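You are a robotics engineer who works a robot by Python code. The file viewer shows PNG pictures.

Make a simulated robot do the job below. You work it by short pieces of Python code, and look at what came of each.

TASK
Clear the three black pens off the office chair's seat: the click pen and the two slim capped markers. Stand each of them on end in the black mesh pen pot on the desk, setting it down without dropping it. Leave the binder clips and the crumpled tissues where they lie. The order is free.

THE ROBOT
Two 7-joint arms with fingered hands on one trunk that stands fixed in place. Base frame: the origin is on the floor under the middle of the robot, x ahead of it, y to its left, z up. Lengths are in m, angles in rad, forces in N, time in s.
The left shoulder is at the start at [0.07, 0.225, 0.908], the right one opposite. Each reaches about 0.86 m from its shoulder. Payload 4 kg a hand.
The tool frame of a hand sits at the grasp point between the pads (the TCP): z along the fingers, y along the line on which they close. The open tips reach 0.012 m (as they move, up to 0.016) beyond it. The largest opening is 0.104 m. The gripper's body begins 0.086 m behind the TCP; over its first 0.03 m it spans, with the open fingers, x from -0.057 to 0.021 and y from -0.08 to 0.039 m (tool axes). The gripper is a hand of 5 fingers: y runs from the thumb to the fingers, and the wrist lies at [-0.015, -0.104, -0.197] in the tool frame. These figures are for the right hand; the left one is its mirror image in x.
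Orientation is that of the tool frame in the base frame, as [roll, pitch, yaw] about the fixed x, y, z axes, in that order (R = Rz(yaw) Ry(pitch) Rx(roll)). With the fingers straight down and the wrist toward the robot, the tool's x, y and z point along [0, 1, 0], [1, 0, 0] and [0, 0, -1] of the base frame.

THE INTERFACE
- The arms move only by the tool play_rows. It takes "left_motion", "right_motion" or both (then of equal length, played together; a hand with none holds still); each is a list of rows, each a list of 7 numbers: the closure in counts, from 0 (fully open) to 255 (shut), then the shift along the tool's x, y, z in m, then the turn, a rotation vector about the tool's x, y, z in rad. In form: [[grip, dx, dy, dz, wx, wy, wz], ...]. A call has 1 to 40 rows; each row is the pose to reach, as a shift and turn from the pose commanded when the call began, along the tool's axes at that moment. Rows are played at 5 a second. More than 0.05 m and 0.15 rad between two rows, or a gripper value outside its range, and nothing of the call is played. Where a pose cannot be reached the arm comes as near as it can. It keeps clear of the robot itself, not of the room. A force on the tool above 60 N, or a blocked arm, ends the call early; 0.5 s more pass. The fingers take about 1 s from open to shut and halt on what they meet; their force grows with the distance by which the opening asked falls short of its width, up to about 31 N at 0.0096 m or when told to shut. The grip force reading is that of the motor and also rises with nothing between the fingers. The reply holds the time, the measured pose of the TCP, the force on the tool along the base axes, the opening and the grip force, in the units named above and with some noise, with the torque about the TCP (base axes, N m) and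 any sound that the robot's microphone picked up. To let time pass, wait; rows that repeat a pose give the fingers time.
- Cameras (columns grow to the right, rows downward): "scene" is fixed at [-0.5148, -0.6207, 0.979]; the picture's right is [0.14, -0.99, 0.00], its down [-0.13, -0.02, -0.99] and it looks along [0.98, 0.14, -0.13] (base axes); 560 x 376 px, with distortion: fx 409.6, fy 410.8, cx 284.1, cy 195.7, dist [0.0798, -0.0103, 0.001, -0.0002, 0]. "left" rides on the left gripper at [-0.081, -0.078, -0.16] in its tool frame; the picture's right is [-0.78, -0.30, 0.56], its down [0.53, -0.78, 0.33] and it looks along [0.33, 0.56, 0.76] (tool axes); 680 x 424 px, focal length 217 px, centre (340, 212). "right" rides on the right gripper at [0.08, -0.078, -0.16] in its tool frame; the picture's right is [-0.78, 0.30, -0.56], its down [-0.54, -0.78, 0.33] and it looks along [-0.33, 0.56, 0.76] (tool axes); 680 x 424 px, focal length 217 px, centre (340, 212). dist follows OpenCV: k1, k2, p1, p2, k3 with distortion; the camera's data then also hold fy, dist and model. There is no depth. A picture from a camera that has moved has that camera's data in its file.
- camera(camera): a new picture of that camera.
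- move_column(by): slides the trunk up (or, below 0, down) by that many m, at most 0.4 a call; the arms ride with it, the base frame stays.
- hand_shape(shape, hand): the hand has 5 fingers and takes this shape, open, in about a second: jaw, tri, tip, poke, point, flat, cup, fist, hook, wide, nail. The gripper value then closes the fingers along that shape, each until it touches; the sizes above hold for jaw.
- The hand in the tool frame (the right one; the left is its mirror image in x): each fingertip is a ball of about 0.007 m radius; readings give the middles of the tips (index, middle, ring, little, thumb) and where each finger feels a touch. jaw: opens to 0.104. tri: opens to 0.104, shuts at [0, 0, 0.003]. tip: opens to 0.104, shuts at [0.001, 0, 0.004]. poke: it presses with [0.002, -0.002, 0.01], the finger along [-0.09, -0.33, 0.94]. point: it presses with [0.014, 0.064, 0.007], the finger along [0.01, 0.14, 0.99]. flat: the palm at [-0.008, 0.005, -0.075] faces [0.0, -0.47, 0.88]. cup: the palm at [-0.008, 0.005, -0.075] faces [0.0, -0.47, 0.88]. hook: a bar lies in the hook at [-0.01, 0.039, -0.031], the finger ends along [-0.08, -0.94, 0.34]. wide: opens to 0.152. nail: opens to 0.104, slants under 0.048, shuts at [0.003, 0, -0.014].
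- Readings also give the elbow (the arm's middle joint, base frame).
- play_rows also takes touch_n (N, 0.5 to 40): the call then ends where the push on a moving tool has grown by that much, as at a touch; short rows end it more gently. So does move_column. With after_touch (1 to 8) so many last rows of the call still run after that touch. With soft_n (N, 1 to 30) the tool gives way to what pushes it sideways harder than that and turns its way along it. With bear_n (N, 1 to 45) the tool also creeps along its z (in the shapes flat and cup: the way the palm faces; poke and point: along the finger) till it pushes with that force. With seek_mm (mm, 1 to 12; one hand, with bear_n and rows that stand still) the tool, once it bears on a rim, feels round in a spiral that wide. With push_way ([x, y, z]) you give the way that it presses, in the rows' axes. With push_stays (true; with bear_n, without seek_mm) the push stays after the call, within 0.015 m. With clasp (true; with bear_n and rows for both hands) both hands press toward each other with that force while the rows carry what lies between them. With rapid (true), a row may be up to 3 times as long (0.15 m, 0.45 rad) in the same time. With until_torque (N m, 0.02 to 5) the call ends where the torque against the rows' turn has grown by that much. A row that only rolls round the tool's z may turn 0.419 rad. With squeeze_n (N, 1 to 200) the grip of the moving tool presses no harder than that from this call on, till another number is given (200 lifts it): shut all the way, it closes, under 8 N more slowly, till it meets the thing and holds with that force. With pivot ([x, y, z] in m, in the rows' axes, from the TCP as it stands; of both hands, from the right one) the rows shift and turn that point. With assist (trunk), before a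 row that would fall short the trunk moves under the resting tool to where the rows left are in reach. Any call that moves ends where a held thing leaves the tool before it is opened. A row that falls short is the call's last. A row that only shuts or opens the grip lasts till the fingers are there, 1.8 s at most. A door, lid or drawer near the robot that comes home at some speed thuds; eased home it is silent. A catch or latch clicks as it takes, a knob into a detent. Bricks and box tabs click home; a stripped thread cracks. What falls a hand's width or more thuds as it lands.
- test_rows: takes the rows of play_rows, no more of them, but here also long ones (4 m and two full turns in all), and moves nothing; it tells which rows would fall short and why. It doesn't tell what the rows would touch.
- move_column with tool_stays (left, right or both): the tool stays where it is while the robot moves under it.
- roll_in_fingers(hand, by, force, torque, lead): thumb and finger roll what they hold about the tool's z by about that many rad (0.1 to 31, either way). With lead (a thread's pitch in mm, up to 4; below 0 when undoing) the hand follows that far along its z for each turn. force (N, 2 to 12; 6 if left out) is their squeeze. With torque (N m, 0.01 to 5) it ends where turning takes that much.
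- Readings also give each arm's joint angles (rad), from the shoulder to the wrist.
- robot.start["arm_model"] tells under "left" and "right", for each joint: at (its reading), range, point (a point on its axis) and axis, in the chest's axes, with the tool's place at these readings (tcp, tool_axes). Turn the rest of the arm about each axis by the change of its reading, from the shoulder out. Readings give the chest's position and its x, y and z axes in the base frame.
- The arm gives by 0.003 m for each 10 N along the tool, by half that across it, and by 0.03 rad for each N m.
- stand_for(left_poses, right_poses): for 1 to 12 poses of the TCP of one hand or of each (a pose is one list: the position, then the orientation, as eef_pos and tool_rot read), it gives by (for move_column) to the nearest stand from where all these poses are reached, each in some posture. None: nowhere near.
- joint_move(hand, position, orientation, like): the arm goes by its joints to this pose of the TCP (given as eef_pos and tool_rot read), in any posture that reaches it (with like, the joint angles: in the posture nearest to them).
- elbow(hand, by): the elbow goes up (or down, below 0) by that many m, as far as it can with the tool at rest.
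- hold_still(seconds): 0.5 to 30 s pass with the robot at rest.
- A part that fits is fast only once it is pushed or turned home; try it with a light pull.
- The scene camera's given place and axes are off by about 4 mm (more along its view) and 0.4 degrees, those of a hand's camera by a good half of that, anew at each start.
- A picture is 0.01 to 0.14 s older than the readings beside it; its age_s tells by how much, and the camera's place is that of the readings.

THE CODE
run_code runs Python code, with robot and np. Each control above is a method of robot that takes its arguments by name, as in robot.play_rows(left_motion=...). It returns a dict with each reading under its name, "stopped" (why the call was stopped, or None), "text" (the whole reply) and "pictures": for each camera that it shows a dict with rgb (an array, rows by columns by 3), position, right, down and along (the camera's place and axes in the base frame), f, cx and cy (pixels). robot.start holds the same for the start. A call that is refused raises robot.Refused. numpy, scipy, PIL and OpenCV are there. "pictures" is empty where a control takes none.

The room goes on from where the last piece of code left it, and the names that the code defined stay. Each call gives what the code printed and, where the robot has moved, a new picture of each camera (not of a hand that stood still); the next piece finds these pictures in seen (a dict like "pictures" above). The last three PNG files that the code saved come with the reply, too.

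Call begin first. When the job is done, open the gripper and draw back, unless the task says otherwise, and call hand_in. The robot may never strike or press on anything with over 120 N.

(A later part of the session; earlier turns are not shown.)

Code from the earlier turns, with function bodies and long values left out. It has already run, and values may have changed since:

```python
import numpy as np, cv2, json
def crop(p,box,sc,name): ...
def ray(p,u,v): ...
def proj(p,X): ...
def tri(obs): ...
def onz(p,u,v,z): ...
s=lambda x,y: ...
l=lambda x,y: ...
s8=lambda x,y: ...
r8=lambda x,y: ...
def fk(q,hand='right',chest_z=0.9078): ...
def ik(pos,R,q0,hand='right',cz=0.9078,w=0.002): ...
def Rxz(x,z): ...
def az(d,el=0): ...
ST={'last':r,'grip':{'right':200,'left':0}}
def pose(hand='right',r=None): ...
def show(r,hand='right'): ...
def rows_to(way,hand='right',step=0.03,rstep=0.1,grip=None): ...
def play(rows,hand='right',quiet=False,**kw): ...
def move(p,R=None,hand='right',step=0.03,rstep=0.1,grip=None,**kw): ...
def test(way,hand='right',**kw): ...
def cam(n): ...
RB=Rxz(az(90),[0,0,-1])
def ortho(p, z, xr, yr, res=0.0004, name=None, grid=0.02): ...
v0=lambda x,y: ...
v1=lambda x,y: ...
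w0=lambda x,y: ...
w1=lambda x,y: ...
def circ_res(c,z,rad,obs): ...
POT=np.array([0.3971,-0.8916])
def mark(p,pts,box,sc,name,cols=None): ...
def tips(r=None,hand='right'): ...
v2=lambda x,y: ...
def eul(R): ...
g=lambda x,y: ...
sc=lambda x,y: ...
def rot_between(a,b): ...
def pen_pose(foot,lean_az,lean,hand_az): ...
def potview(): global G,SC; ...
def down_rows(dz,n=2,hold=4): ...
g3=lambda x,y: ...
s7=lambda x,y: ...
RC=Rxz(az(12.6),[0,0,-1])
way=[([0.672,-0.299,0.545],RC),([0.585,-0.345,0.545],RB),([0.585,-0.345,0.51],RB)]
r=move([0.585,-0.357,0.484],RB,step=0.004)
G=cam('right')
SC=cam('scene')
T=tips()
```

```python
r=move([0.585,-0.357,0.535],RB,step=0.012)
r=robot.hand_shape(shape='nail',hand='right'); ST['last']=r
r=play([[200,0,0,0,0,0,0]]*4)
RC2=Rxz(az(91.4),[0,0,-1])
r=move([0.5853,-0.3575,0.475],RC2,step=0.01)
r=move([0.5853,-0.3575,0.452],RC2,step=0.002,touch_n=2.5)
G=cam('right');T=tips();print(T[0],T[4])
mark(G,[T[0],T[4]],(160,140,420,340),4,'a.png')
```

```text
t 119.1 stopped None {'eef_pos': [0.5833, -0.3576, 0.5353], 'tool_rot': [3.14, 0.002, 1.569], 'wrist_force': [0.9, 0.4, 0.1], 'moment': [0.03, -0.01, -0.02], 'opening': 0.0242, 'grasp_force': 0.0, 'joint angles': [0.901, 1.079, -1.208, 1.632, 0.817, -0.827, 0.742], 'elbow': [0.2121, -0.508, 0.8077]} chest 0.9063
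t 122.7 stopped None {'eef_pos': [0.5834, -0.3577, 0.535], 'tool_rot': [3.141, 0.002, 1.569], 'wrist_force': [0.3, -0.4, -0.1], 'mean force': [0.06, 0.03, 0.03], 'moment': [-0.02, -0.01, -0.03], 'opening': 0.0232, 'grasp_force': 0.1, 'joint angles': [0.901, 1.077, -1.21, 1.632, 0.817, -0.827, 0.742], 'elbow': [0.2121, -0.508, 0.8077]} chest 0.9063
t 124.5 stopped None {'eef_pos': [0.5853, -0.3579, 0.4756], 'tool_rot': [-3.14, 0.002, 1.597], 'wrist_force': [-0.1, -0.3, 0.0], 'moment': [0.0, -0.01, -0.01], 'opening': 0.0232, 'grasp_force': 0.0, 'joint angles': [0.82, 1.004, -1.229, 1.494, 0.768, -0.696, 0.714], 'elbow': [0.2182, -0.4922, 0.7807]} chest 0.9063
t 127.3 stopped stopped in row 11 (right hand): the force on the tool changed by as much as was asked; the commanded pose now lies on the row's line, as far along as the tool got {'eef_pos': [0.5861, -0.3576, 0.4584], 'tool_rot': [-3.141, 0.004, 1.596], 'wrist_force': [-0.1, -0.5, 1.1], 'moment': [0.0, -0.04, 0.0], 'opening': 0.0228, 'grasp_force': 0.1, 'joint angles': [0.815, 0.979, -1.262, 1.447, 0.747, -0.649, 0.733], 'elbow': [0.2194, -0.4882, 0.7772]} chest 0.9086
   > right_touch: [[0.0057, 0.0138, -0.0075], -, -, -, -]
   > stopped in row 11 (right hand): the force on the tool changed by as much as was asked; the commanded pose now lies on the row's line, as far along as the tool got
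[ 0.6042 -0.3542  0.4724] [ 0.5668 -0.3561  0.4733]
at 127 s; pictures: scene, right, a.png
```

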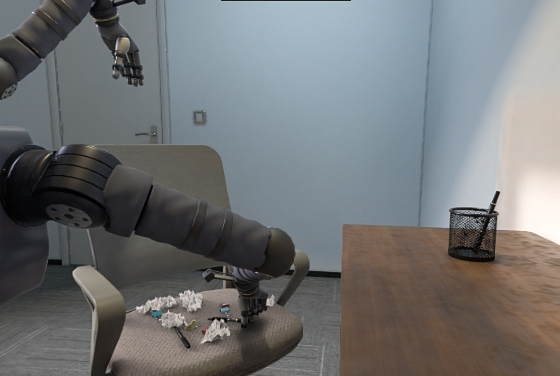

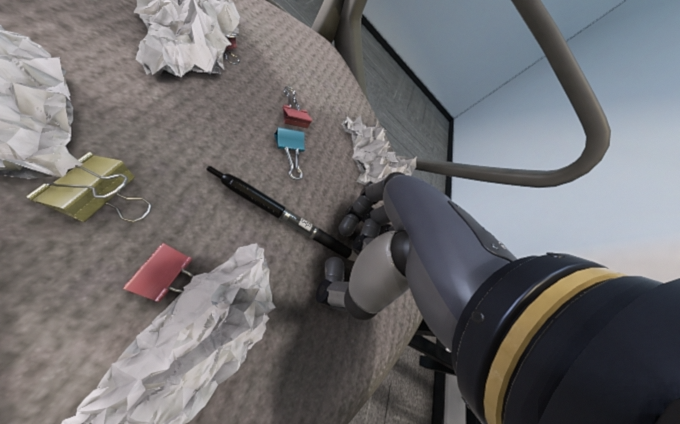

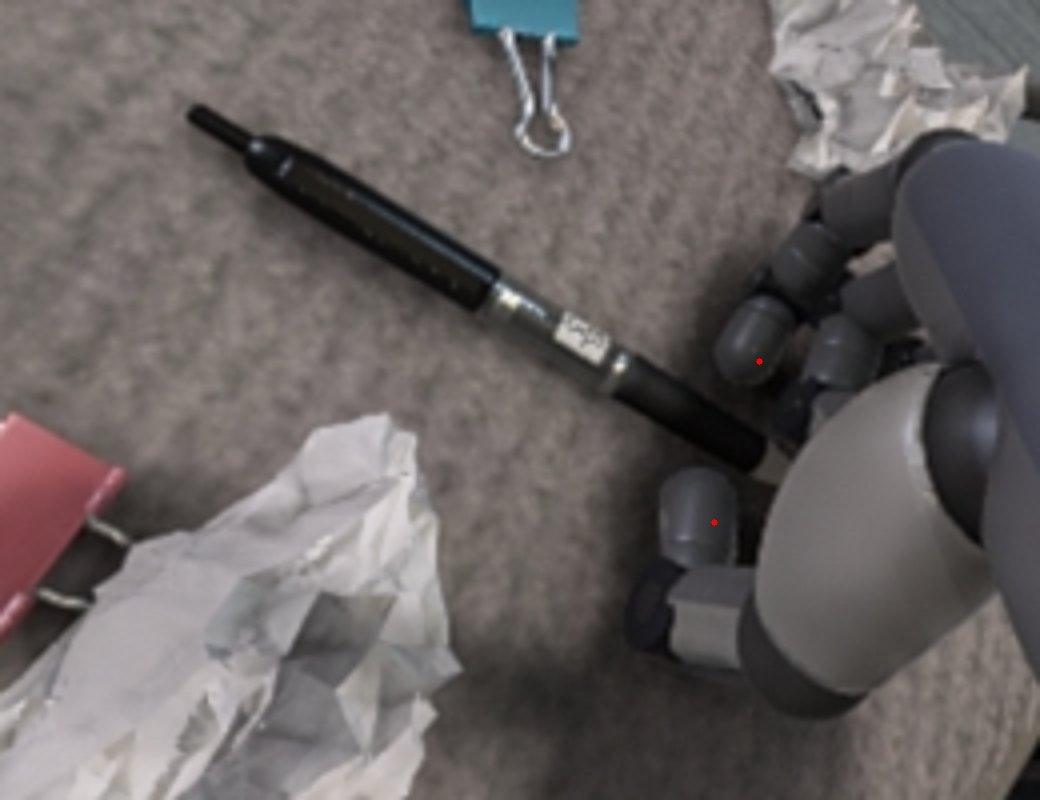

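```python
def hold_info(r): 
    return (r['time_s'],r['right_opening'],r['right_grasp_force'],[l for l in r['text'].split('\n') if 'right_touch' in l],r['right_fingertips'][0],r['right_fingertips'][4])
r=play([[200,0,0,0,0,0,0]]*4,bear_n=3.5)
r=play([[255,0,0,0,0,0,0]]*4,bear_n=3.5,squeeze_n=5); print(hold_info(r))
r=play([[255,0,0,-0.007*i,0,0,0] for i in (1,2,3)],quiet=True); print(hold_info(r))
G=cam('right'); crop(G,(160,140,420,340),4,'c.png')
for i in range(4):
    r=robot.hold_still(seconds=1.2); ST['last']=r; print(hold_info(r))
G=cam('right'); crop(G,(160,140,420,340),4,'a.png')
crop(cam('scene'),(190,260,310,350),8,'b.png')
```

```text
t 128.4 stopped None {'eef_pos': [0.586, -0.3573, 0.4585], 'tool_rot': [3.14, 0.003, 1.596], 'wrist_force': [0.4, 0.8, 2.6], 'mean force': [0.77, 0.18, 3.31], 'moment': [0.03, -0.08, -0.03], 'opening': 0.0223, 'grasp_force': 0.0, 'joint angles': [0.813, 0.979, -1.26, 1.449, 0.744, -0.648, 0.737], 'elbow': [0.2169, -0.4856, 0.7754]} chest 0.9086
   > right_touch: [[0.0071, 0.0134, -0.0071], -, -, -, -]
t 129.7 stopped None {'eef_pos': [0.5865, -0.3568, 0.4574], 'tool_rot': [-3.141, 0.004, 1.596], 'wrist_force': [0.0, -1.3, 3.5], 'mean force': [0.95, -0.42, 2.85], 'moment': [0.03, -0.04, -0.02], 'opening': 0.0085, 'grasp_force': 4.9, 'joint angles': [0.812, 0.979, -1.26, 1.449, 0.742, -0.649, 0.738], 'elbow': [0.2182, -0.4858, 0.7737]} chest 0.9086
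   > right_touch: [[0.0049, 0.0079, -0.0113], -, -, -, [0.003, -0.0076, -0.0133]]
(129.7, 0.0085, 4.9, ['right_touch: [[0.0049, 0.0079, -0.0113], -, -, -, [0.003, -0.0076, -0.0133]]'], [0.0037, 0.0092, -0.016], [0.0036, -0.0128, -0.0144])
(130.8, 0.0055, 5.0, ['right_touch: [[0.0041, 0.0037, -0.0122], -, -, -, [0.0019, -0.0079, -0.0128]]'], [0.0051, 0.0084, -0.0129], [0.0021, -0.0134, -0.0147])
(132.0, 0.0055, 5.2, ['right_touch: [[0.0043, 0.0029, -0.0122], -, -, -, [0.002, -0.0064, -0.0135]]'], [0.0051, 0.0084, -0.0129], [0.0021, -0.0134, -0.0147])
(133.2, 0.0055, 4.7, ['right_touch: [[0.0042, 0.0033, -0.0115], -, -, -, [0.0019, -0.0073, -0.0129]]'], [0.0051, 0.0084, -0.0129], [0.0021, -0.0134, -0.0147])
(134.4, 0.0055, 5.1, ['right_touch: [[0.0032, 0.004, -0.0118], -, -, -, [0.0023, -0.0084, -0.013]]'], [0.0051, 0.0084, -0.0129], [0.0021, -0.0134, -0.0147])
(135.6, 0.0055, 4.9, ['right_touch: [[0.0027, 0.0044, -0.0124], -, -, -, [0.0032, -0.0071, -0.0126]]'], [0.0031, 0.0084, -0.0134], [0.0015, -0.0134, -0.0138])
at 136 s; pictures: scene, right, c.png, a.png, b.png
```

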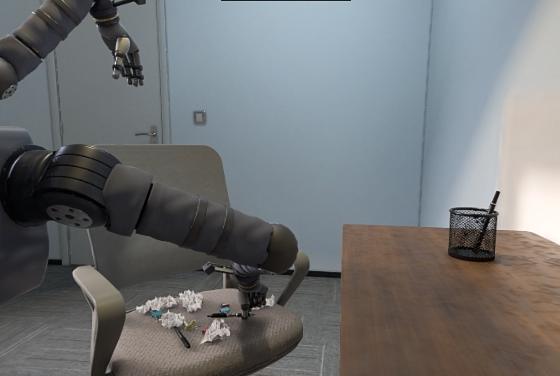

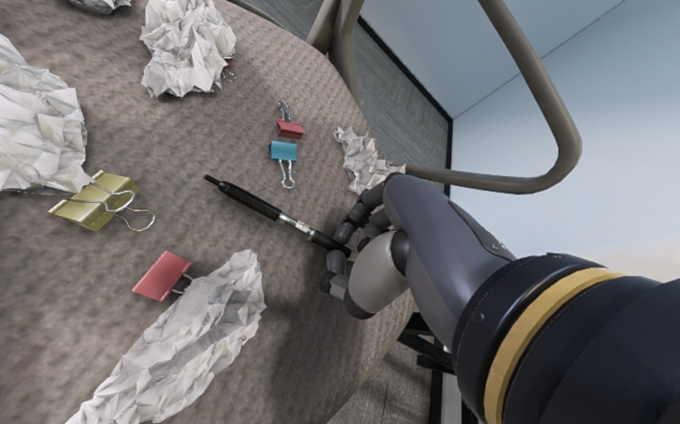

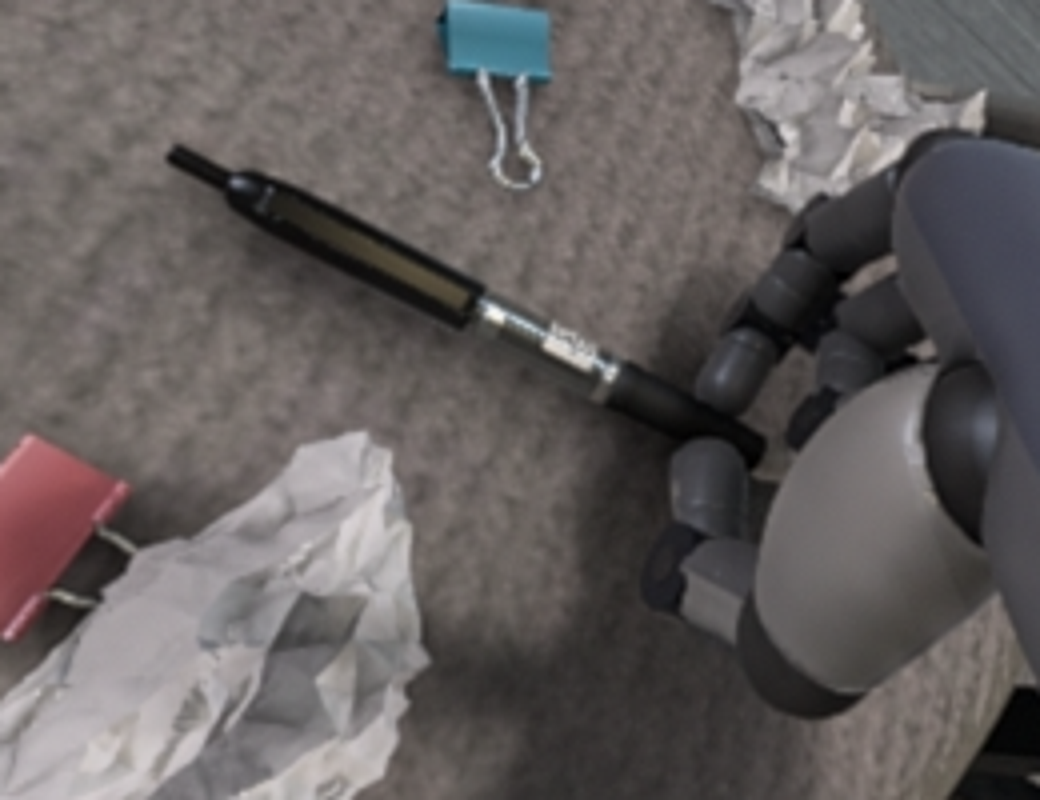

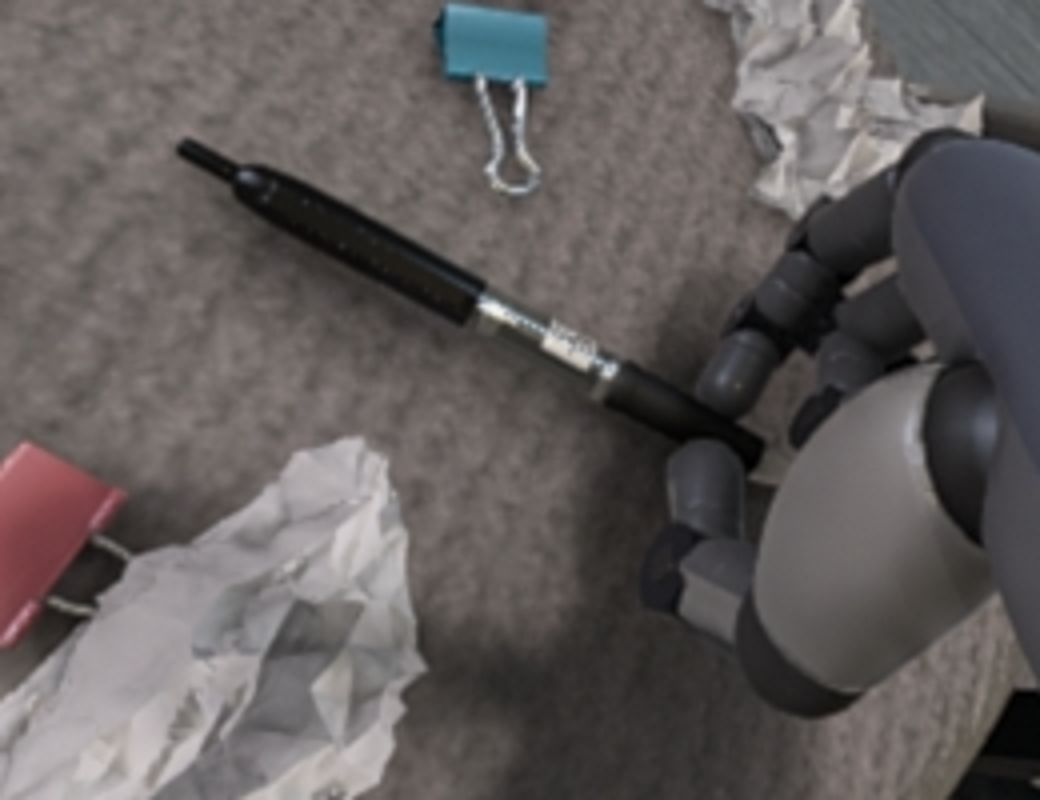

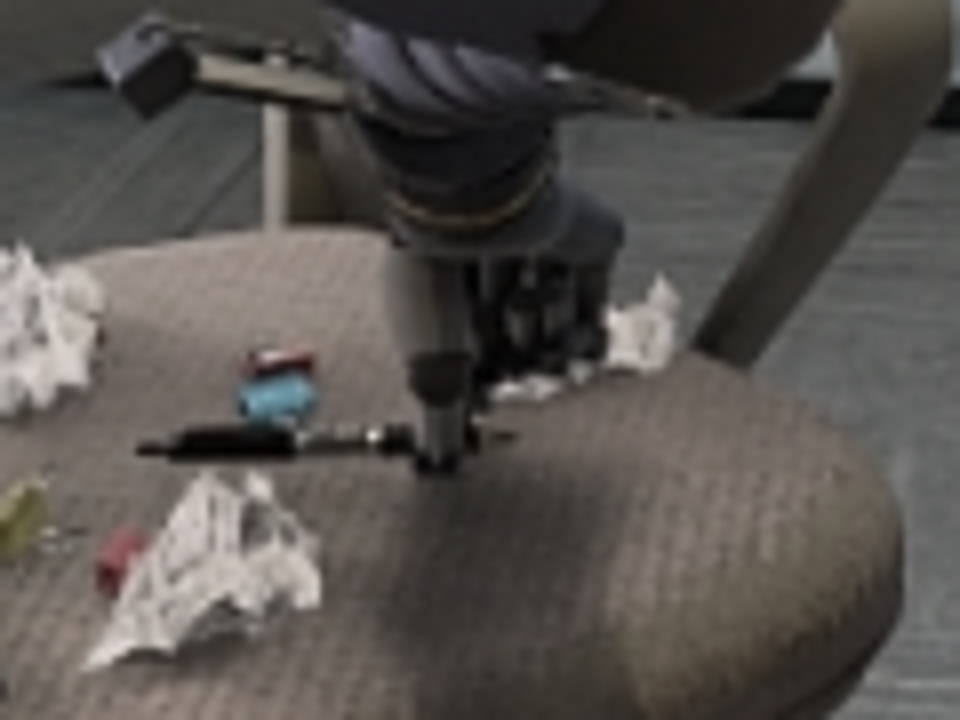

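```python
def Rp(pitch,a=-90): return Rxz(az(a,-pitch-90),az(a,-pitch))
way=[([0.586,-0.355,0.53],Rp(80)),([0.586,-0.34,0.60],Rp(50)),([0.58,-0.35,0.67],Rp(20))]
way2=[([0.53,-0.45,0.92],Rp(15)),([0.47,-0.62,0.99],Rp(12)),([0.42,-0.83,0.99],Rp(12))]
test(way+way2,step=0.04,rstep=0.14)
q=ST['last']['right_joint angles']
for p_,R_ in way+way2:
    q,e=ik(np.array(p_),R_,q); J=fk(q)[2]; print(np.round(q,2),round(e,4),J[3],J[5])
r=play(rows_to(way,step=0.012,rstep=0.06)); print(hold_info(r))
```

```text
every row is in reach
right fingertips at the last pose, as now bent (base frame): [[0.428, -0.813, 0.992], [0.417, -0.774, 1.013], [0.415, -0.77, 1.03], [0.414, -0.768, 1.043], [0.407, -0.813, 0.993]]
[ 0.92  1.02 -1.24  1.65  0.62 -0.97  0.8 ] 0.0 [ 0.2248 -0.4953  0.7978] [ 0.4816 -0.3355  0.7269]
[ 1.09  0.84 -1.38  1.77  0.31 -1.54  0.74] 0.0 [ 0.2798 -0.4573  0.8021] [ 0.4816 -0.2247  0.7608]
[ 1.22  0.72 -1.6   1.76  0.06 -1.89  0.53] 0.0 [ 0.3153 -0.4274  0.8183] [ 0.4756 -0.1697  0.7516]
[ 1.62  1.08 -1.37  2.05  0.28 -1.93  0.02] 0.0 [ 0.243  -0.5062  0.9208] [ 0.4256 -0.2633  0.9855]
[ 1.72  1.5  -1.27  1.98  0.41 -1.51 -0.3 ] 0.0 [ 0.1094 -0.5528  0.9199] [ 0.3656 -0.4301  1.0457]
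[ 1.74  1.69 -1.27  1.47  0.6  -0.9  -0.65] 0.0 [ 0.0492 -0.5547  0.9104] [ 0.3156 -0.6401  1.0457]
t 140.6 stopped None {'eef_pos': [0.5796, -0.3475, 0.6694], 'tool_rot': [-3.131, 1.225, 1.576], 'wrist_force': [-0.1, 0.0, -0.1], 'moment': [0.0, 0.01, 0.0], 'opening': 0.0056, 'grasp_force': 5.5, 'joint angles': [1.211, 0.712, -1.58, 1.759, 0.047, -1.902, 0.515], 'elbow': [0.3164, -0.4273, 0.815]} chest 0.9072
   > right_touch: [[0.0036, 0.0038, -0.0122], -, -, -, [0.0035, -0.0065, -0.0137]]
(140.6, 0.0056, 5.5, ['right_touch: [[0.0036, 0.0038, -0.0122], -, -, -, [0.0035, -0.0065, -0.0137]]'], [0.0031, 0.0084, -0.0134], [0.0029, -0.0127, -0.0152])
at 141 s; pictures: scene, right
```

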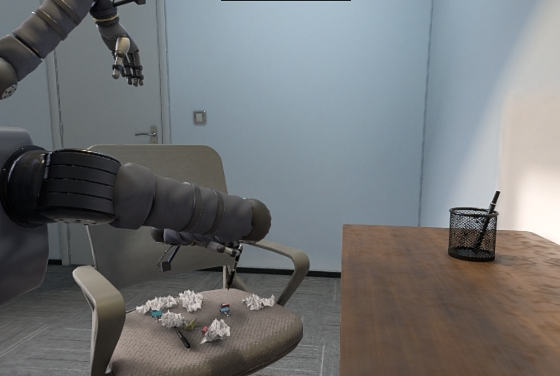

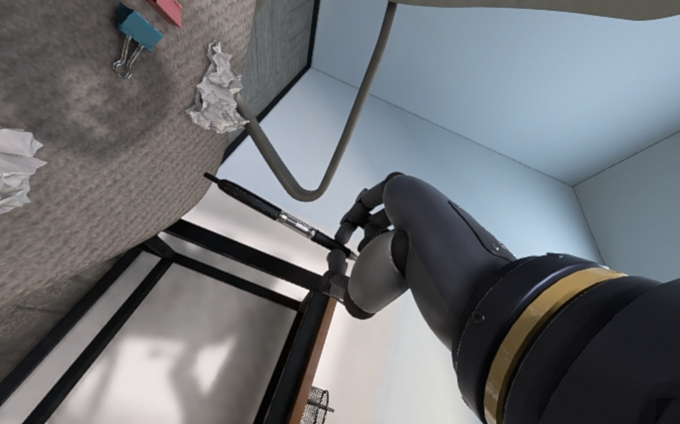

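```python
r=play(rows_to(way2[:1],step=0.018,rstep=0.06)); print(hold_info(r))
if r['stopped'] is None and r['right_opening']>0.004:
    r=play(rows_to(way2[1:],step=0.018,rstep=0.06)); print(hold_info(r))
G=cam('right'); crop(G,(160,140,420,340),4,'a.png')
SC=cam('scene');crop(SC,(370,80,530,280),6,'b.png')
```

```text
t 144.2 stopped None {'eef_pos': [0.5301, -0.4507, 0.9213], 'tool_rot': [3.118, 1.308, 1.554], 'wrist_force': [-0.4, 0.3, 0.9], 'moment': [0.0, -0.03, -0.01], 'opening': 0.0055, 'grasp_force': 4.9, 'joint angles': [1.616, 1.084, -1.367, 2.059, 0.281, -1.922, 0.017], 'elbow': [0.2412, -0.5083, 0.9223]} chest 0.9099
   > right_touch: [[0.0024, 0.0024, -0.0126], -, -, -, [0.0037, -0.0071, -0.0129]]
(144.2, 0.0055, 4.9, ['right_touch: [[0.0024, 0.0024, -0.0126], -, -, -, [0.0037, -0.0071, -0.0129]]'], [0.0031, 0.0084, -0.0134], [0.0027, -0.0129, -0.0137])
t 149.6 stopped None {'eef_pos': [0.4198, -0.8311, 0.9908], 'tool_rot': [-3.117, 1.363, 1.597], 'wrist_force': [0.1, 0.2, 0.2], 'moment': [0.02, -0.03, 0.03], 'opening': 0.0061, 'grasp_force': 4.8, 'joint angles': [1.644, 1.693, -1.194, 1.466, 0.611, -0.897, -0.651], 'elbow': [0.0483, -0.5552, 0.9122]} chest 0.9095
   > right_touch: [[0.0028, 0.0044, -0.0116], -, -, -, [0.0026, -0.007, -0.0121]]
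(149.6, 0.0061, 4.8, ['right_touch: [[0.0028, 0.0044, -0.0116], -, -, -, [0.0026, -0.007, -0.0121]]'], [0.0041, 0.009, -0.0137], [0.003, -0.0123, -0.0144])
at 150 s; pictures: scene, right, a.png, b.png
```

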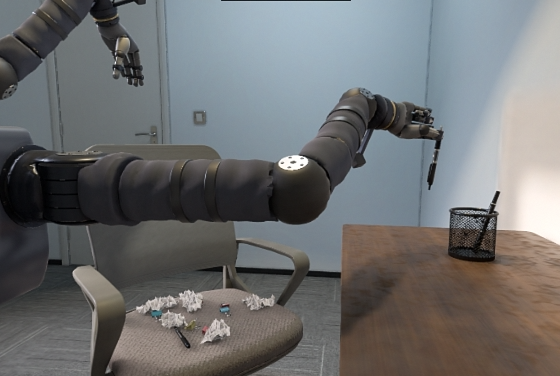

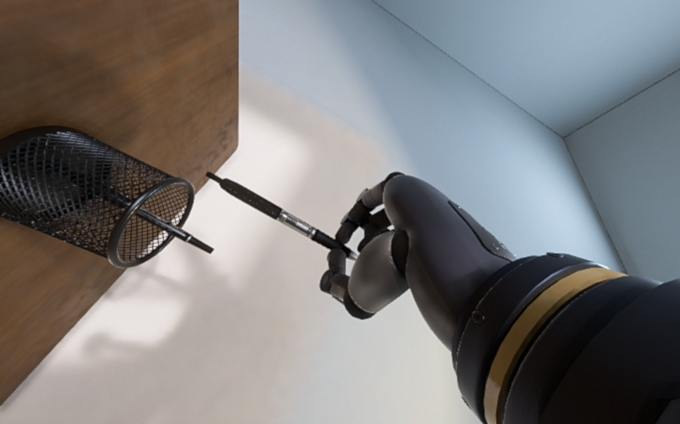

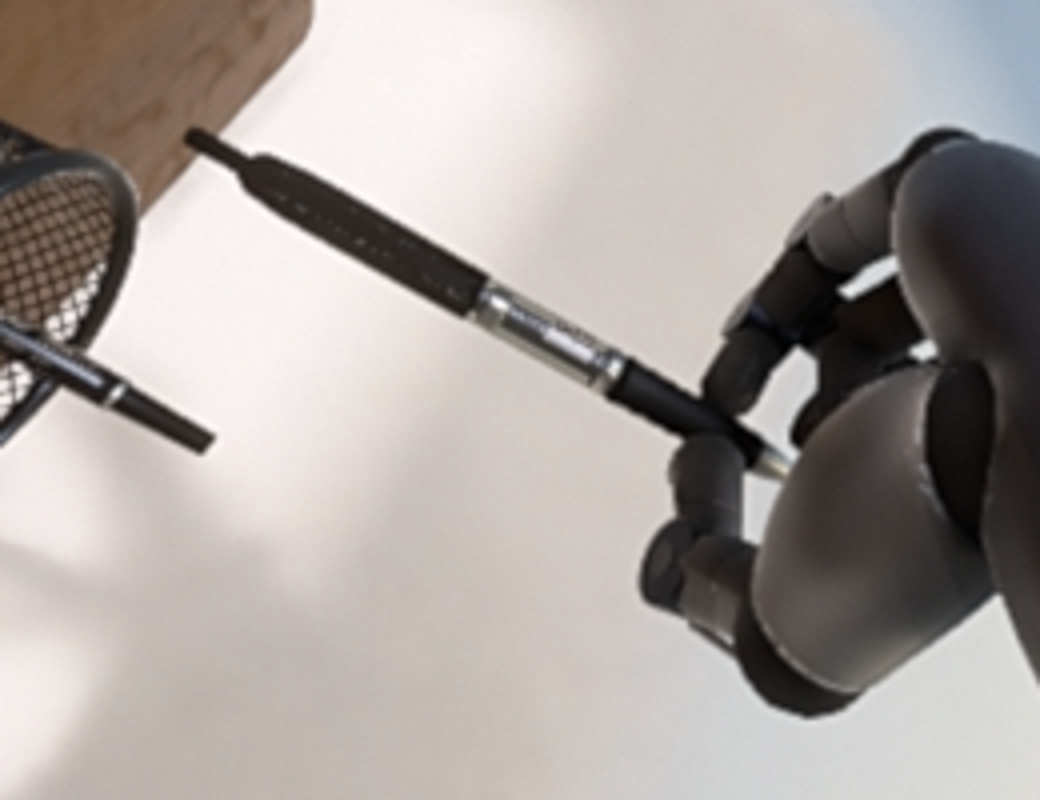

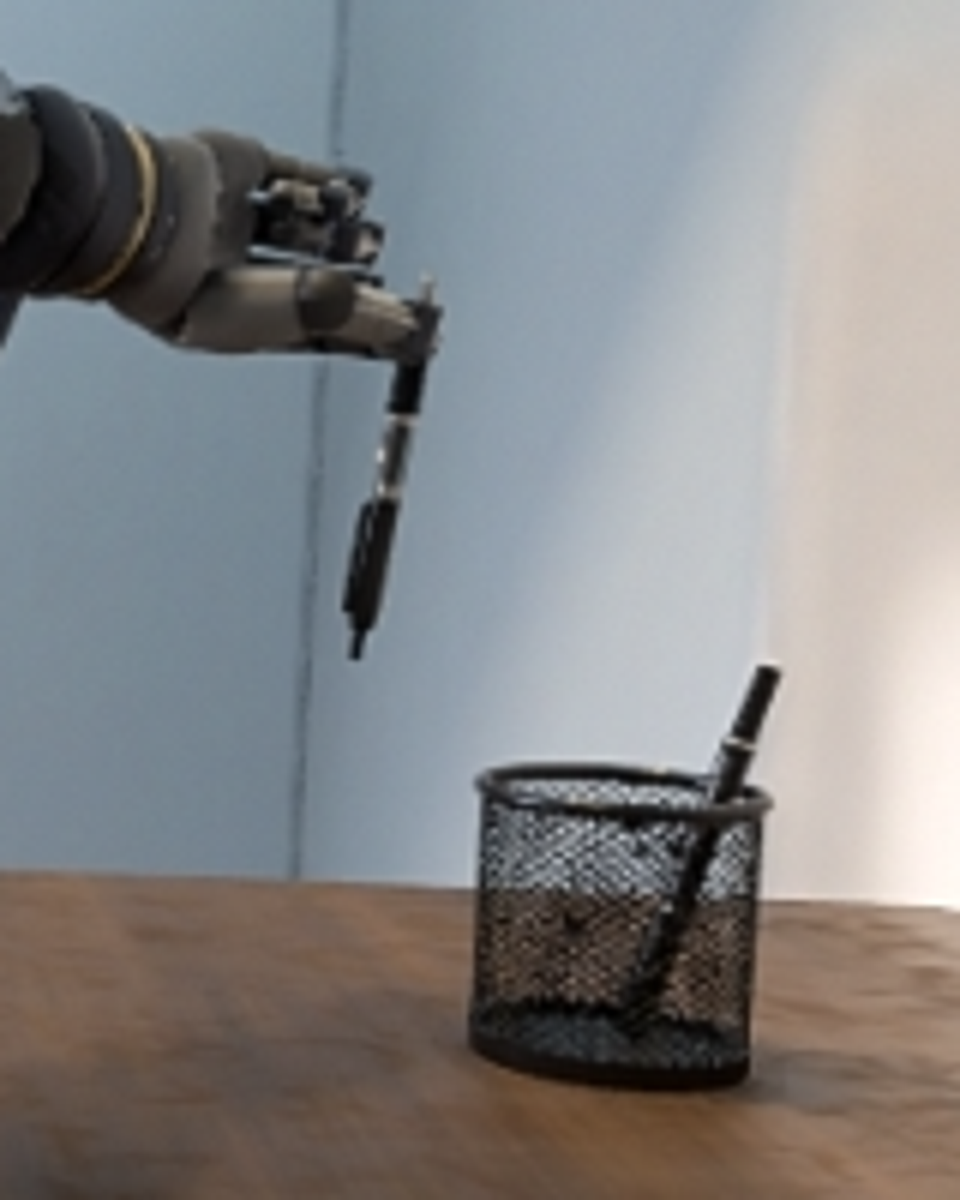

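```python
g=lambda x,y:(G,160+x/4-.5,140+y/4-.5)
sc=lambda x,y:(SC,370+x/6-.5,80+y/6-.5)
p,R=pose()
out={}
for n,o in dict(foot=[g(187,136),sc(355,659)],ring=[g(482,297),sc(388,501)],grip=[g(617,378),sc(403,415)]).items():
    X,e=tri(o); out[n]=R.T@(X-p); print(n,X,e,'tool',out[n])
d=out['foot']-np.array([0.003,-0.002,-0.0105]);print(d/np.linalg.norm(d),np.linalg.norm(d)); d2=out['foot']-out['grip'];print(d2/np.linalg.norm(d2))
PEN=dict(foot=out['foot'],d=d/np.linalg.norm(d))
# rough hand model: spheres (tool frame, radius)
HAND=[([0.003,0.009,-0.0137],.0075),([0.004,0.02,-0.025],.008),([0.005,0.03,-0.04],.009),([0.007,0.035,-0.06],.01),([0.008,0.035,-0.085],.012),
      ([0.003,-0.0125,-0.0145],.008),([0.003,-0.024,-0.017],.008),([0.003,-0.034,-0.02],.009),([0.003,-0.04,-0.045],.011),([0.003,-0.04,-0.075],.018),([0.003,0,-0.10],.02),([0.08,-0.078,-0.165],.022)]
HAND_OPEN=[([0.003,0.02,-0.0137],.0075),([0.004,0.03,-0.025],.008),([0.003,-0.019,-0.0145],.008),([0.003,-0.04,-0.018],.009)]
PLACED=[(np.array([0.398,-0.8957,0.7448]),np.array([0.4002,-0.9351,0.8775]))]
def segd(X,a,b):
    t=np.clip((X-a)@(b-a)/((b-a)@(b-a)),0,1);return np.linalg.norm(X-a-t*(b-a))
def clear(p,R):
    rim=1;pens=1;desk=1
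    for c,rad in HAND+HAND_OPEN:
        X=p+R@np.array(c); rho=np.linalg.norm(X[:2]-POT)
        rim=min(rim,np.hypot(rho-0.0435,max(X[2]-0.8343,0))-0.0025-rad); desk=min(desk,X[2]-0.74-rad)
        for a,b in PLACED: pens=min(pens,segd(X,a,b)-0.005-rad)
    return np.round([rim,pens,desk],4)
FC=np.array([0.4095,-0.888])
for la in (10,-5,-20,-35):
  for ha in (-80,-90,-100,-115):
    pz=pen_pose([*FC,0.7435],la,13,ha); q,e=ik(pz[0],pz[1],ST['last']['right_joint angles']); print(la,ha,clear(*pz),np.round(q,2),round(e,4))
```

```text
foot [ 0.417  -0.8036  0.8764] [[0.5, 0.4], [-0.1, 0.2]] tool [ 0.1177 -0.0022 -0.0033]
ring [ 0.4193 -0.8128  0.9328] [[1.1, 0.5], [-0.1, 0.5]] tool [ 0.0605 -0.0002 -0.006 ]
grip [ 0.4184 -0.8163  0.9636] [[1.0, 0.4], [0.0, 0.4]] tool [ 0.0297 -0.0012 -0.0088]
[ 0.9981 -0.0015  0.0623] 0.11488578474615418
[ 0.998  -0.0107  0.0622]
10 -80 [0.0099 0.0327 0.0449] [ 1.46  1.7  -1.49  1.22  0.57 -0.33 -0.66] 0.0
10 -90 [0.0098 0.0387 0.0384] [ 1.45  1.65 -1.49  1.24  0.25 -0.55 -0.35] 0.0
10 -100 [0.0098 0.0415 0.0316] [ 1.39  1.57 -1.44  1.21  0.13 -0.76 -0.23] 0.0
10 -115 [0.0098 0.0454 0.0213] [ 1.37  1.41 -1.42  1.06  0.03 -1.02 -0.16] 0.0
-5 -80 [0.0098 0.026  0.0536] [ 1.44  1.68 -1.43  1.16  0.79 -0.34 -0.86] 0.0
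-5 -90 [0.0098 0.0324 0.0479] [ 1.44  1.63 -1.45  1.19  0.41 -0.54 -0.48] 0.0
-5 -100 [0.0097 0.0357 0.0417] [ 1.41  1.55 -1.42  1.16  0.24 -0.74 -0.33] 0.0
-5 -115 [0.0096 0.0399 0.0316] [ 1.4   1.39 -1.4   1.01  0.1  -1.   -0.23] 0.0
-20 -80 [0.0098 0.0195 0.0605] [ 1.45  1.66 -1.41  1.11  0.97 -0.36 -1.  ] 0.0001
-20 -90 [0.0097 0.0259 0.0561] [ 1.45  1.62 -1.42  1.14  0.53 -0.54 -0.58] 0.0
-20 -100 [0.0096 0.0293 0.0508] [ 1.42  1.54 -1.39  1.11  0.34 -0.73 -0.4 ] 0.0
-20 -115 [0.0094 0.0336 0.0417] [ 1.42  1.38 -1.38  0.96  0.17 -0.98 -0.29] 0.0
-35 -80 [0.0101 0.014  0.0652] [ 1.47  1.66 -1.41  1.06  1.1  -0.37 -1.1 ] 0.0001
-35 -90 [0.0098 0.0196 0.0623] [ 1.46  1.61 -1.4   1.1   0.64 -0.53 -0.65] 0.0
-35 -100 [0.0096 0.0226 0.0584] [ 1.44  1.53 -1.38  1.08  0.42 -0.72 -0.45] 0.0
-35 -115 [0.0093 0.027  0.0508] [ 1.44  1.37 -1.37  0.92  0.23 -0.96 -0.33] 0.0
at 150 s; pictures: none, as the robot has not moved
```

```python
way=[pen_pose([*FC,0.865],-5,3,-90),pen_pose([*FC,0.78],-5,7,-90),pen_pose([*FC,0.754],-5,10.5,-90)]
test(way,step=0.01,rstep=0.05)
r=play(rows_to(way,step=0.01,rstep=0.05)); print(hold_info(r))
p,R=pose();print('foot',p+R@PEN['foot'])
potview()
```

```text
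every row is in reach
right fingertips at the last pose, as now bent (base frame): [[0.441, -0.885, 0.864], [0.432, -0.844, 0.882], [0.433, -0.838, 0.899], [0.435, -0.834, 0.911], [0.421, -0.885, 0.869]]
t 154.5 stopped None {'eef_pos': [0.4321, -0.8997, 0.8688], 'tool_rot': [-1.989, 1.376, 2.713], 'wrist_force': [0.5, -0.7, 0.0], 'moment': [-0.04, 0.02, -0.02], 'opening': 0.006, 'grasp_force': 4.9, 'joint angles': [1.461, 1.655, -1.445, 1.223, 0.37, -0.545, -0.424], 'elbow': [0.0629, -0.558, 0.9136]} chest 0.9096
   > right_touch: [[0.0029, 0.0045, -0.0121], -, -, -, [0.0026, -0.0078, -0.0124]]
(154.5, 0.006, 4.9, ['right_touch: [[0.0029, 0.0045, -0.0121], -, -, -, [0.0026, -0.0078, -0.0124]]'], [0.0037, 0.0079, -0.0149], [0.0026, -0.0136, -0.0154])
foot [ 0.4093 -0.8869  0.754 ]
at 155 s; pictures: scene, right, b.png, a.png
```

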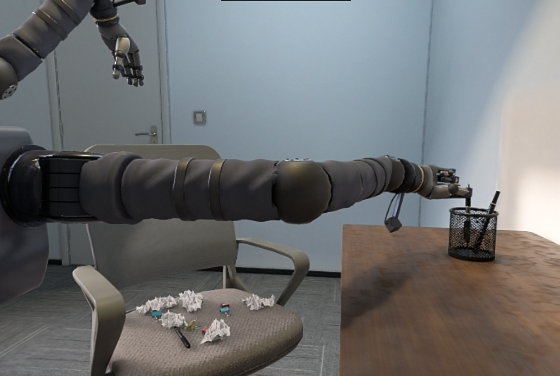

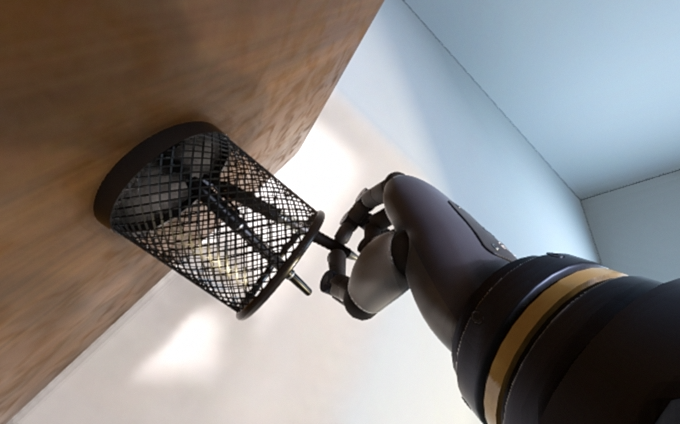

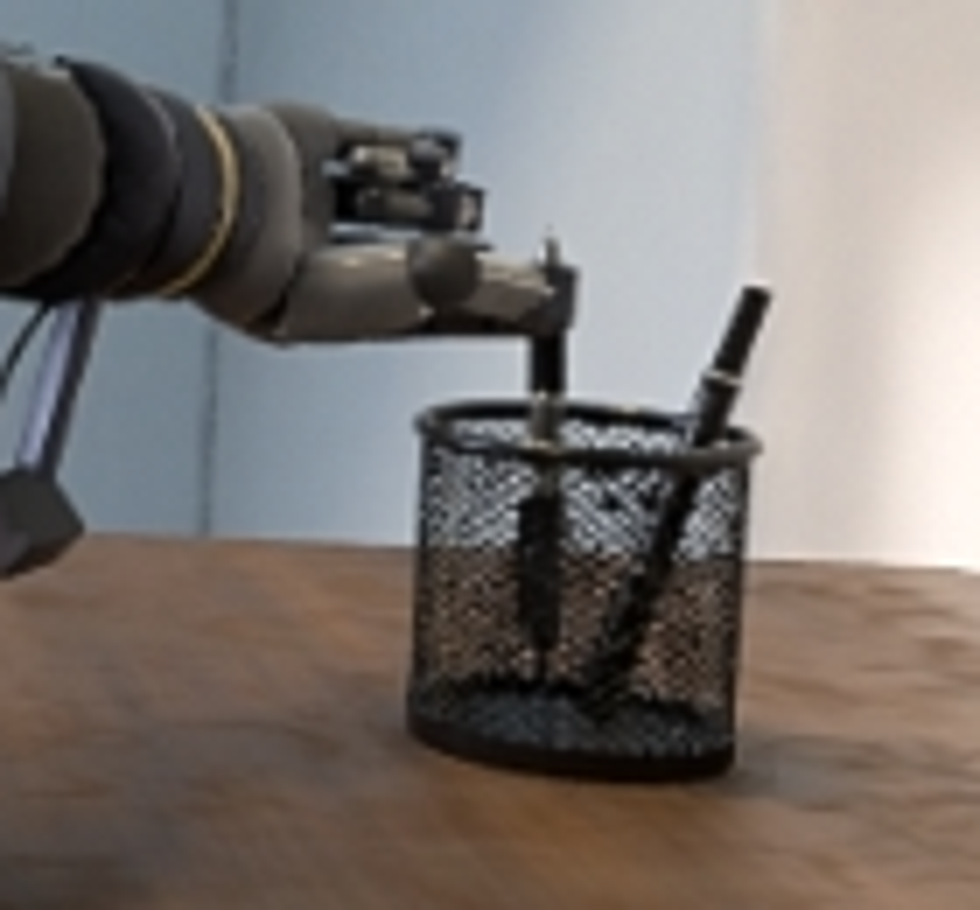

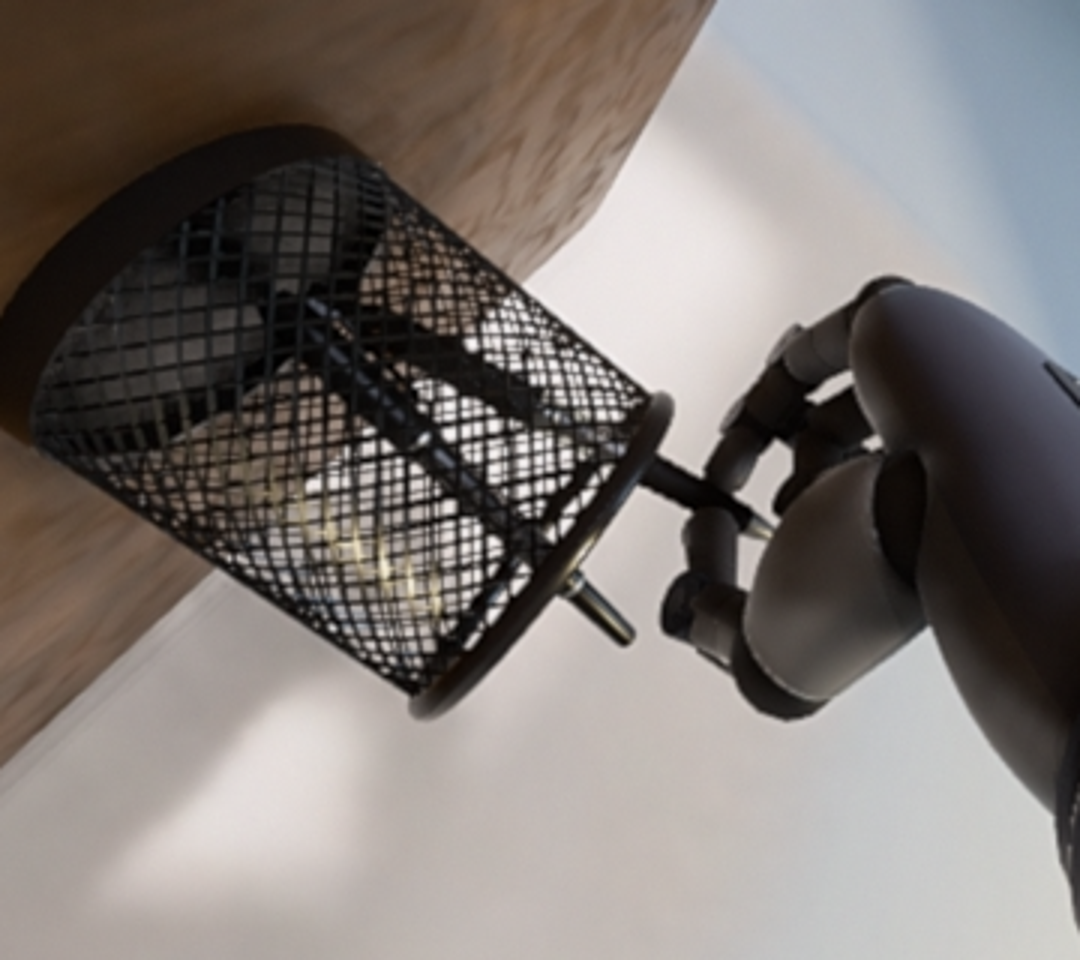

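```python
r=play(rows_to([pen_pose([*FC,0.739],-5,10.5,-90)],step=0.001),touch_n=0.9)
r=robot.hold_still(seconds=1.2); ST['last']=r; show(r)
p,R=pose();print('foot',p+R@PEN['foot'])
potview()
```

```text
t 157.7 stopped stopped in row 14 (right hand): the force on the tool changed by as much as was asked; the commanded pose now lies on the row's line, as far along as the tool got {'eef_pos': [0.4323, -0.9013, 0.8585], 'tool_rot': [-1.991, 1.375, 2.72], 'wrist_force': [0.9, 0.3, 0.7], 'moment': [0.03, 0.02, 0.0], 'opening': 0.0056, 'grasp_force': 4.6, 'joint angles': [1.443, 1.655, -1.466, 1.215, 0.337, -0.517, -0.367], 'elbow': [0.0618, -0.5571, 0.9101]} chest 0.9096
   > right_touch: [[0.0031, 0.0027, -0.0109], -, -, -, [0.0021, -0.0069, -0.0129]]
   > stopped in row 14 (right hand): the force on the tool changed by as much as was asked; the commanded pose now lies on the row's line, as far along as the tool got
t 158.9 stopped None {'eef_pos': [0.4323, -0.9014, 0.8585], 'tool_rot': [-1.991, 1.375, 2.72], 'wrist_force': [0.2, 1.4, 0.4], 'mean force': [-0.13, 0.06, 0.71], 'moment': [0.03, 0.01, -0.01], 'opening': 0.0056, 'grasp_force': 5.0, 'joint angles': [1.443, 1.655, -1.466, 1.215, 0.337, -0.517, -0.367], 'elbow': [0.0618, -0.5571, 0.9101]} chest 0.9096
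   > right_touch: [[0.0033, 0.0025, -0.0113], -, -, -, [0.0019, -0.0071, -0.0131]]
foot [ 0.4093 -0.8887  0.7437]
at 159 s; pictures: scene, right, b.png, a.png
```

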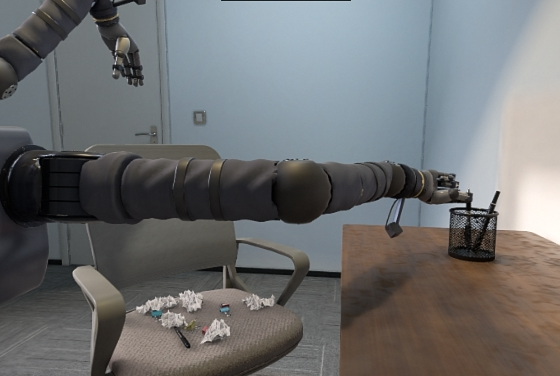

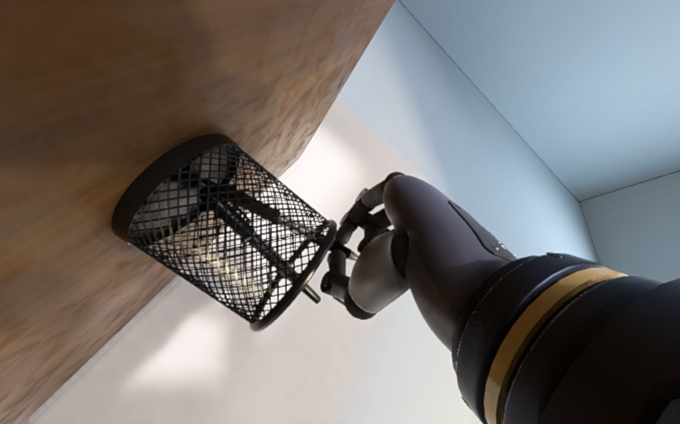

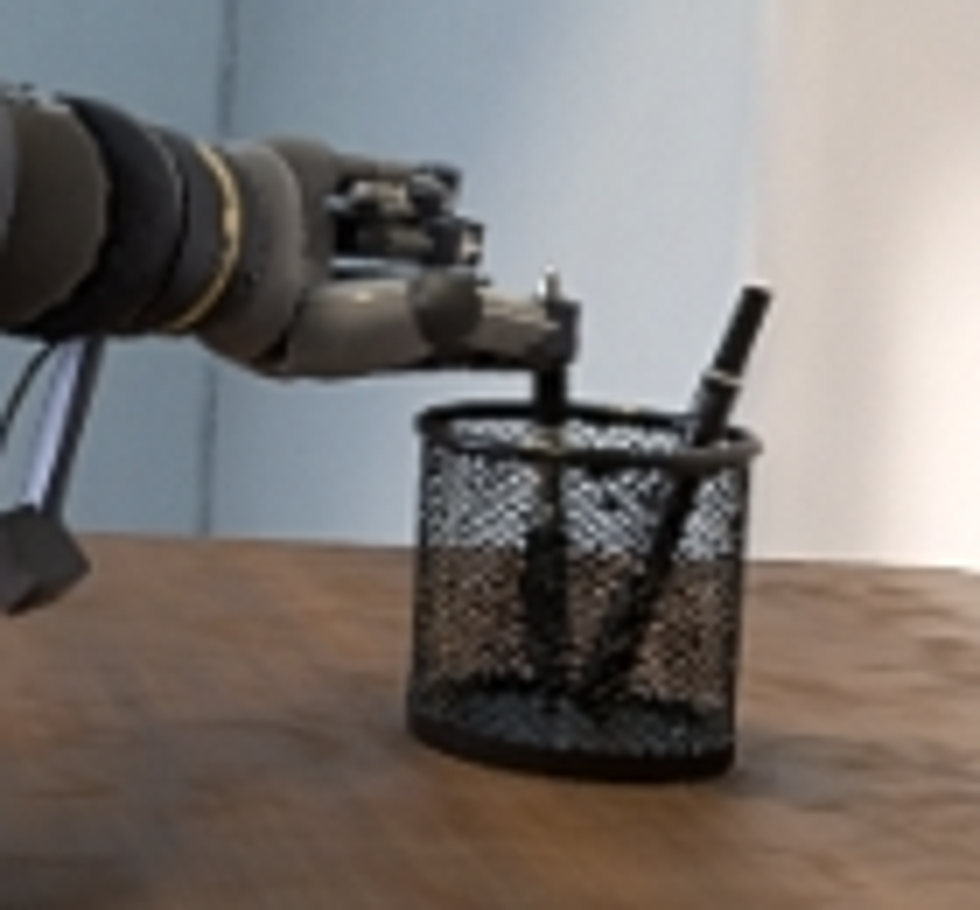

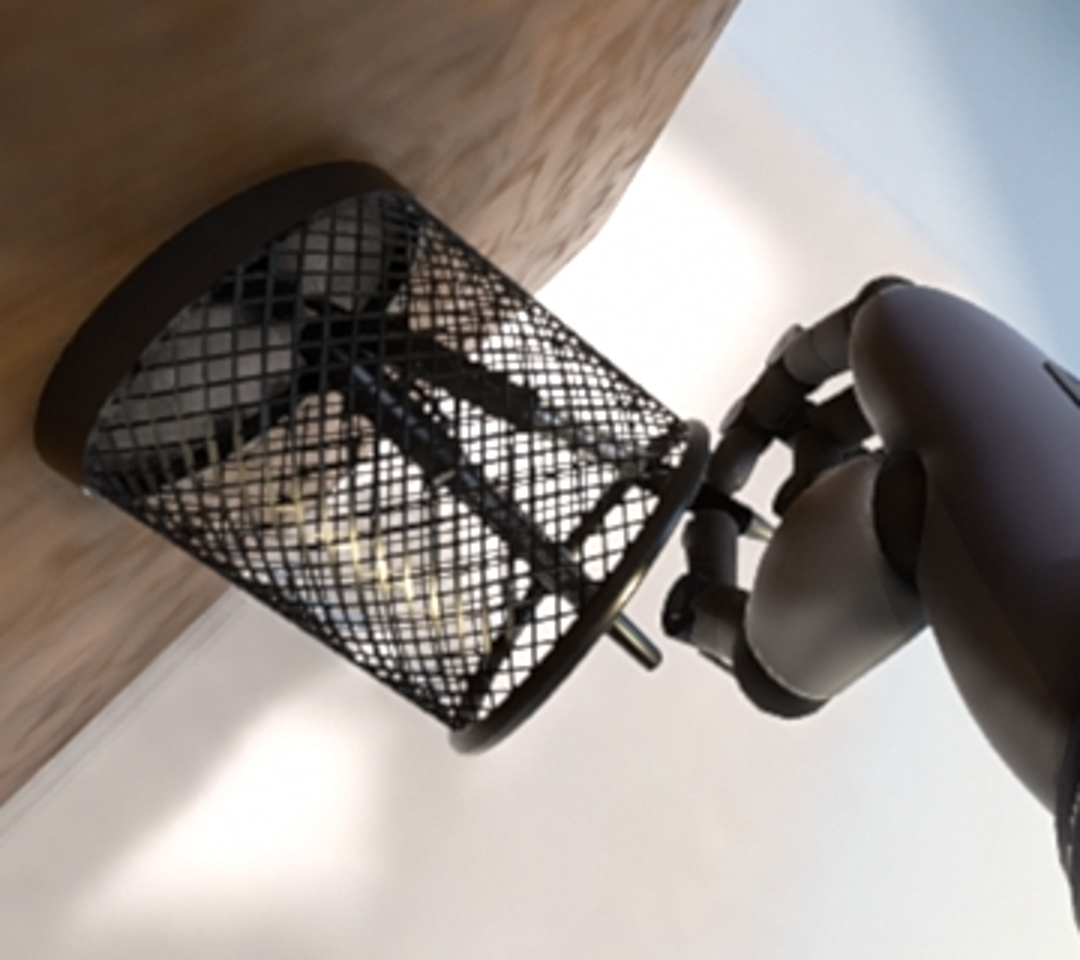

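```python
r=play([[g_,0,0,0,0,0,0] for g_ in (238,230,222,214,206,198,190,190)])
potview(); crop(SC,(390,150,530,280),7,'c.png')
p,R=pose()
r=play(rows_to([(p-0.03*R[:,2]+[0,0,0.01],R),(p-0.05*R[:,2]+[0,0,0.09],R)],step=0.01))
potview()
```

```text
t 161.3 stopped None {'eef_pos': [0.4323, -0.9015, 0.8583], 'tool_rot': [-1.991, 1.375, 2.72], 'wrist_force': [-0.1, -0.5, 0.4], 'mean force': [0.08, -0.1, 0.11], 'moment': [0.0, -0.01, 0.0], 'opening': 0.0262, 'grasp_force': 0.1, 'joint angles': [1.443, 1.655, -1.466, 1.215, 0.335, -0.517, -0.367], 'elbow': [0.0618, -0.5571, 0.9101]} chest 0.9096
t 164.3 stopped None {'eef_pos': [0.4345, -0.8494, 0.9519], 'tool_rot': [-1.991, 1.375, 2.72], 'wrist_force': [0.4, 0.1, -1.1], 'moment': [0.0, -0.01, 0.02], 'opening': 0.0262, 'grasp_force': 0.0, 'joint angles': [1.504, 1.677, -1.223, 1.408, 0.518, -0.794, -0.691], 'elbow': [0.0514, -0.5524, 0.9133]} chest 0.9096
at 164 s; pictures: scene, right, c.png, b.png, a.png
```

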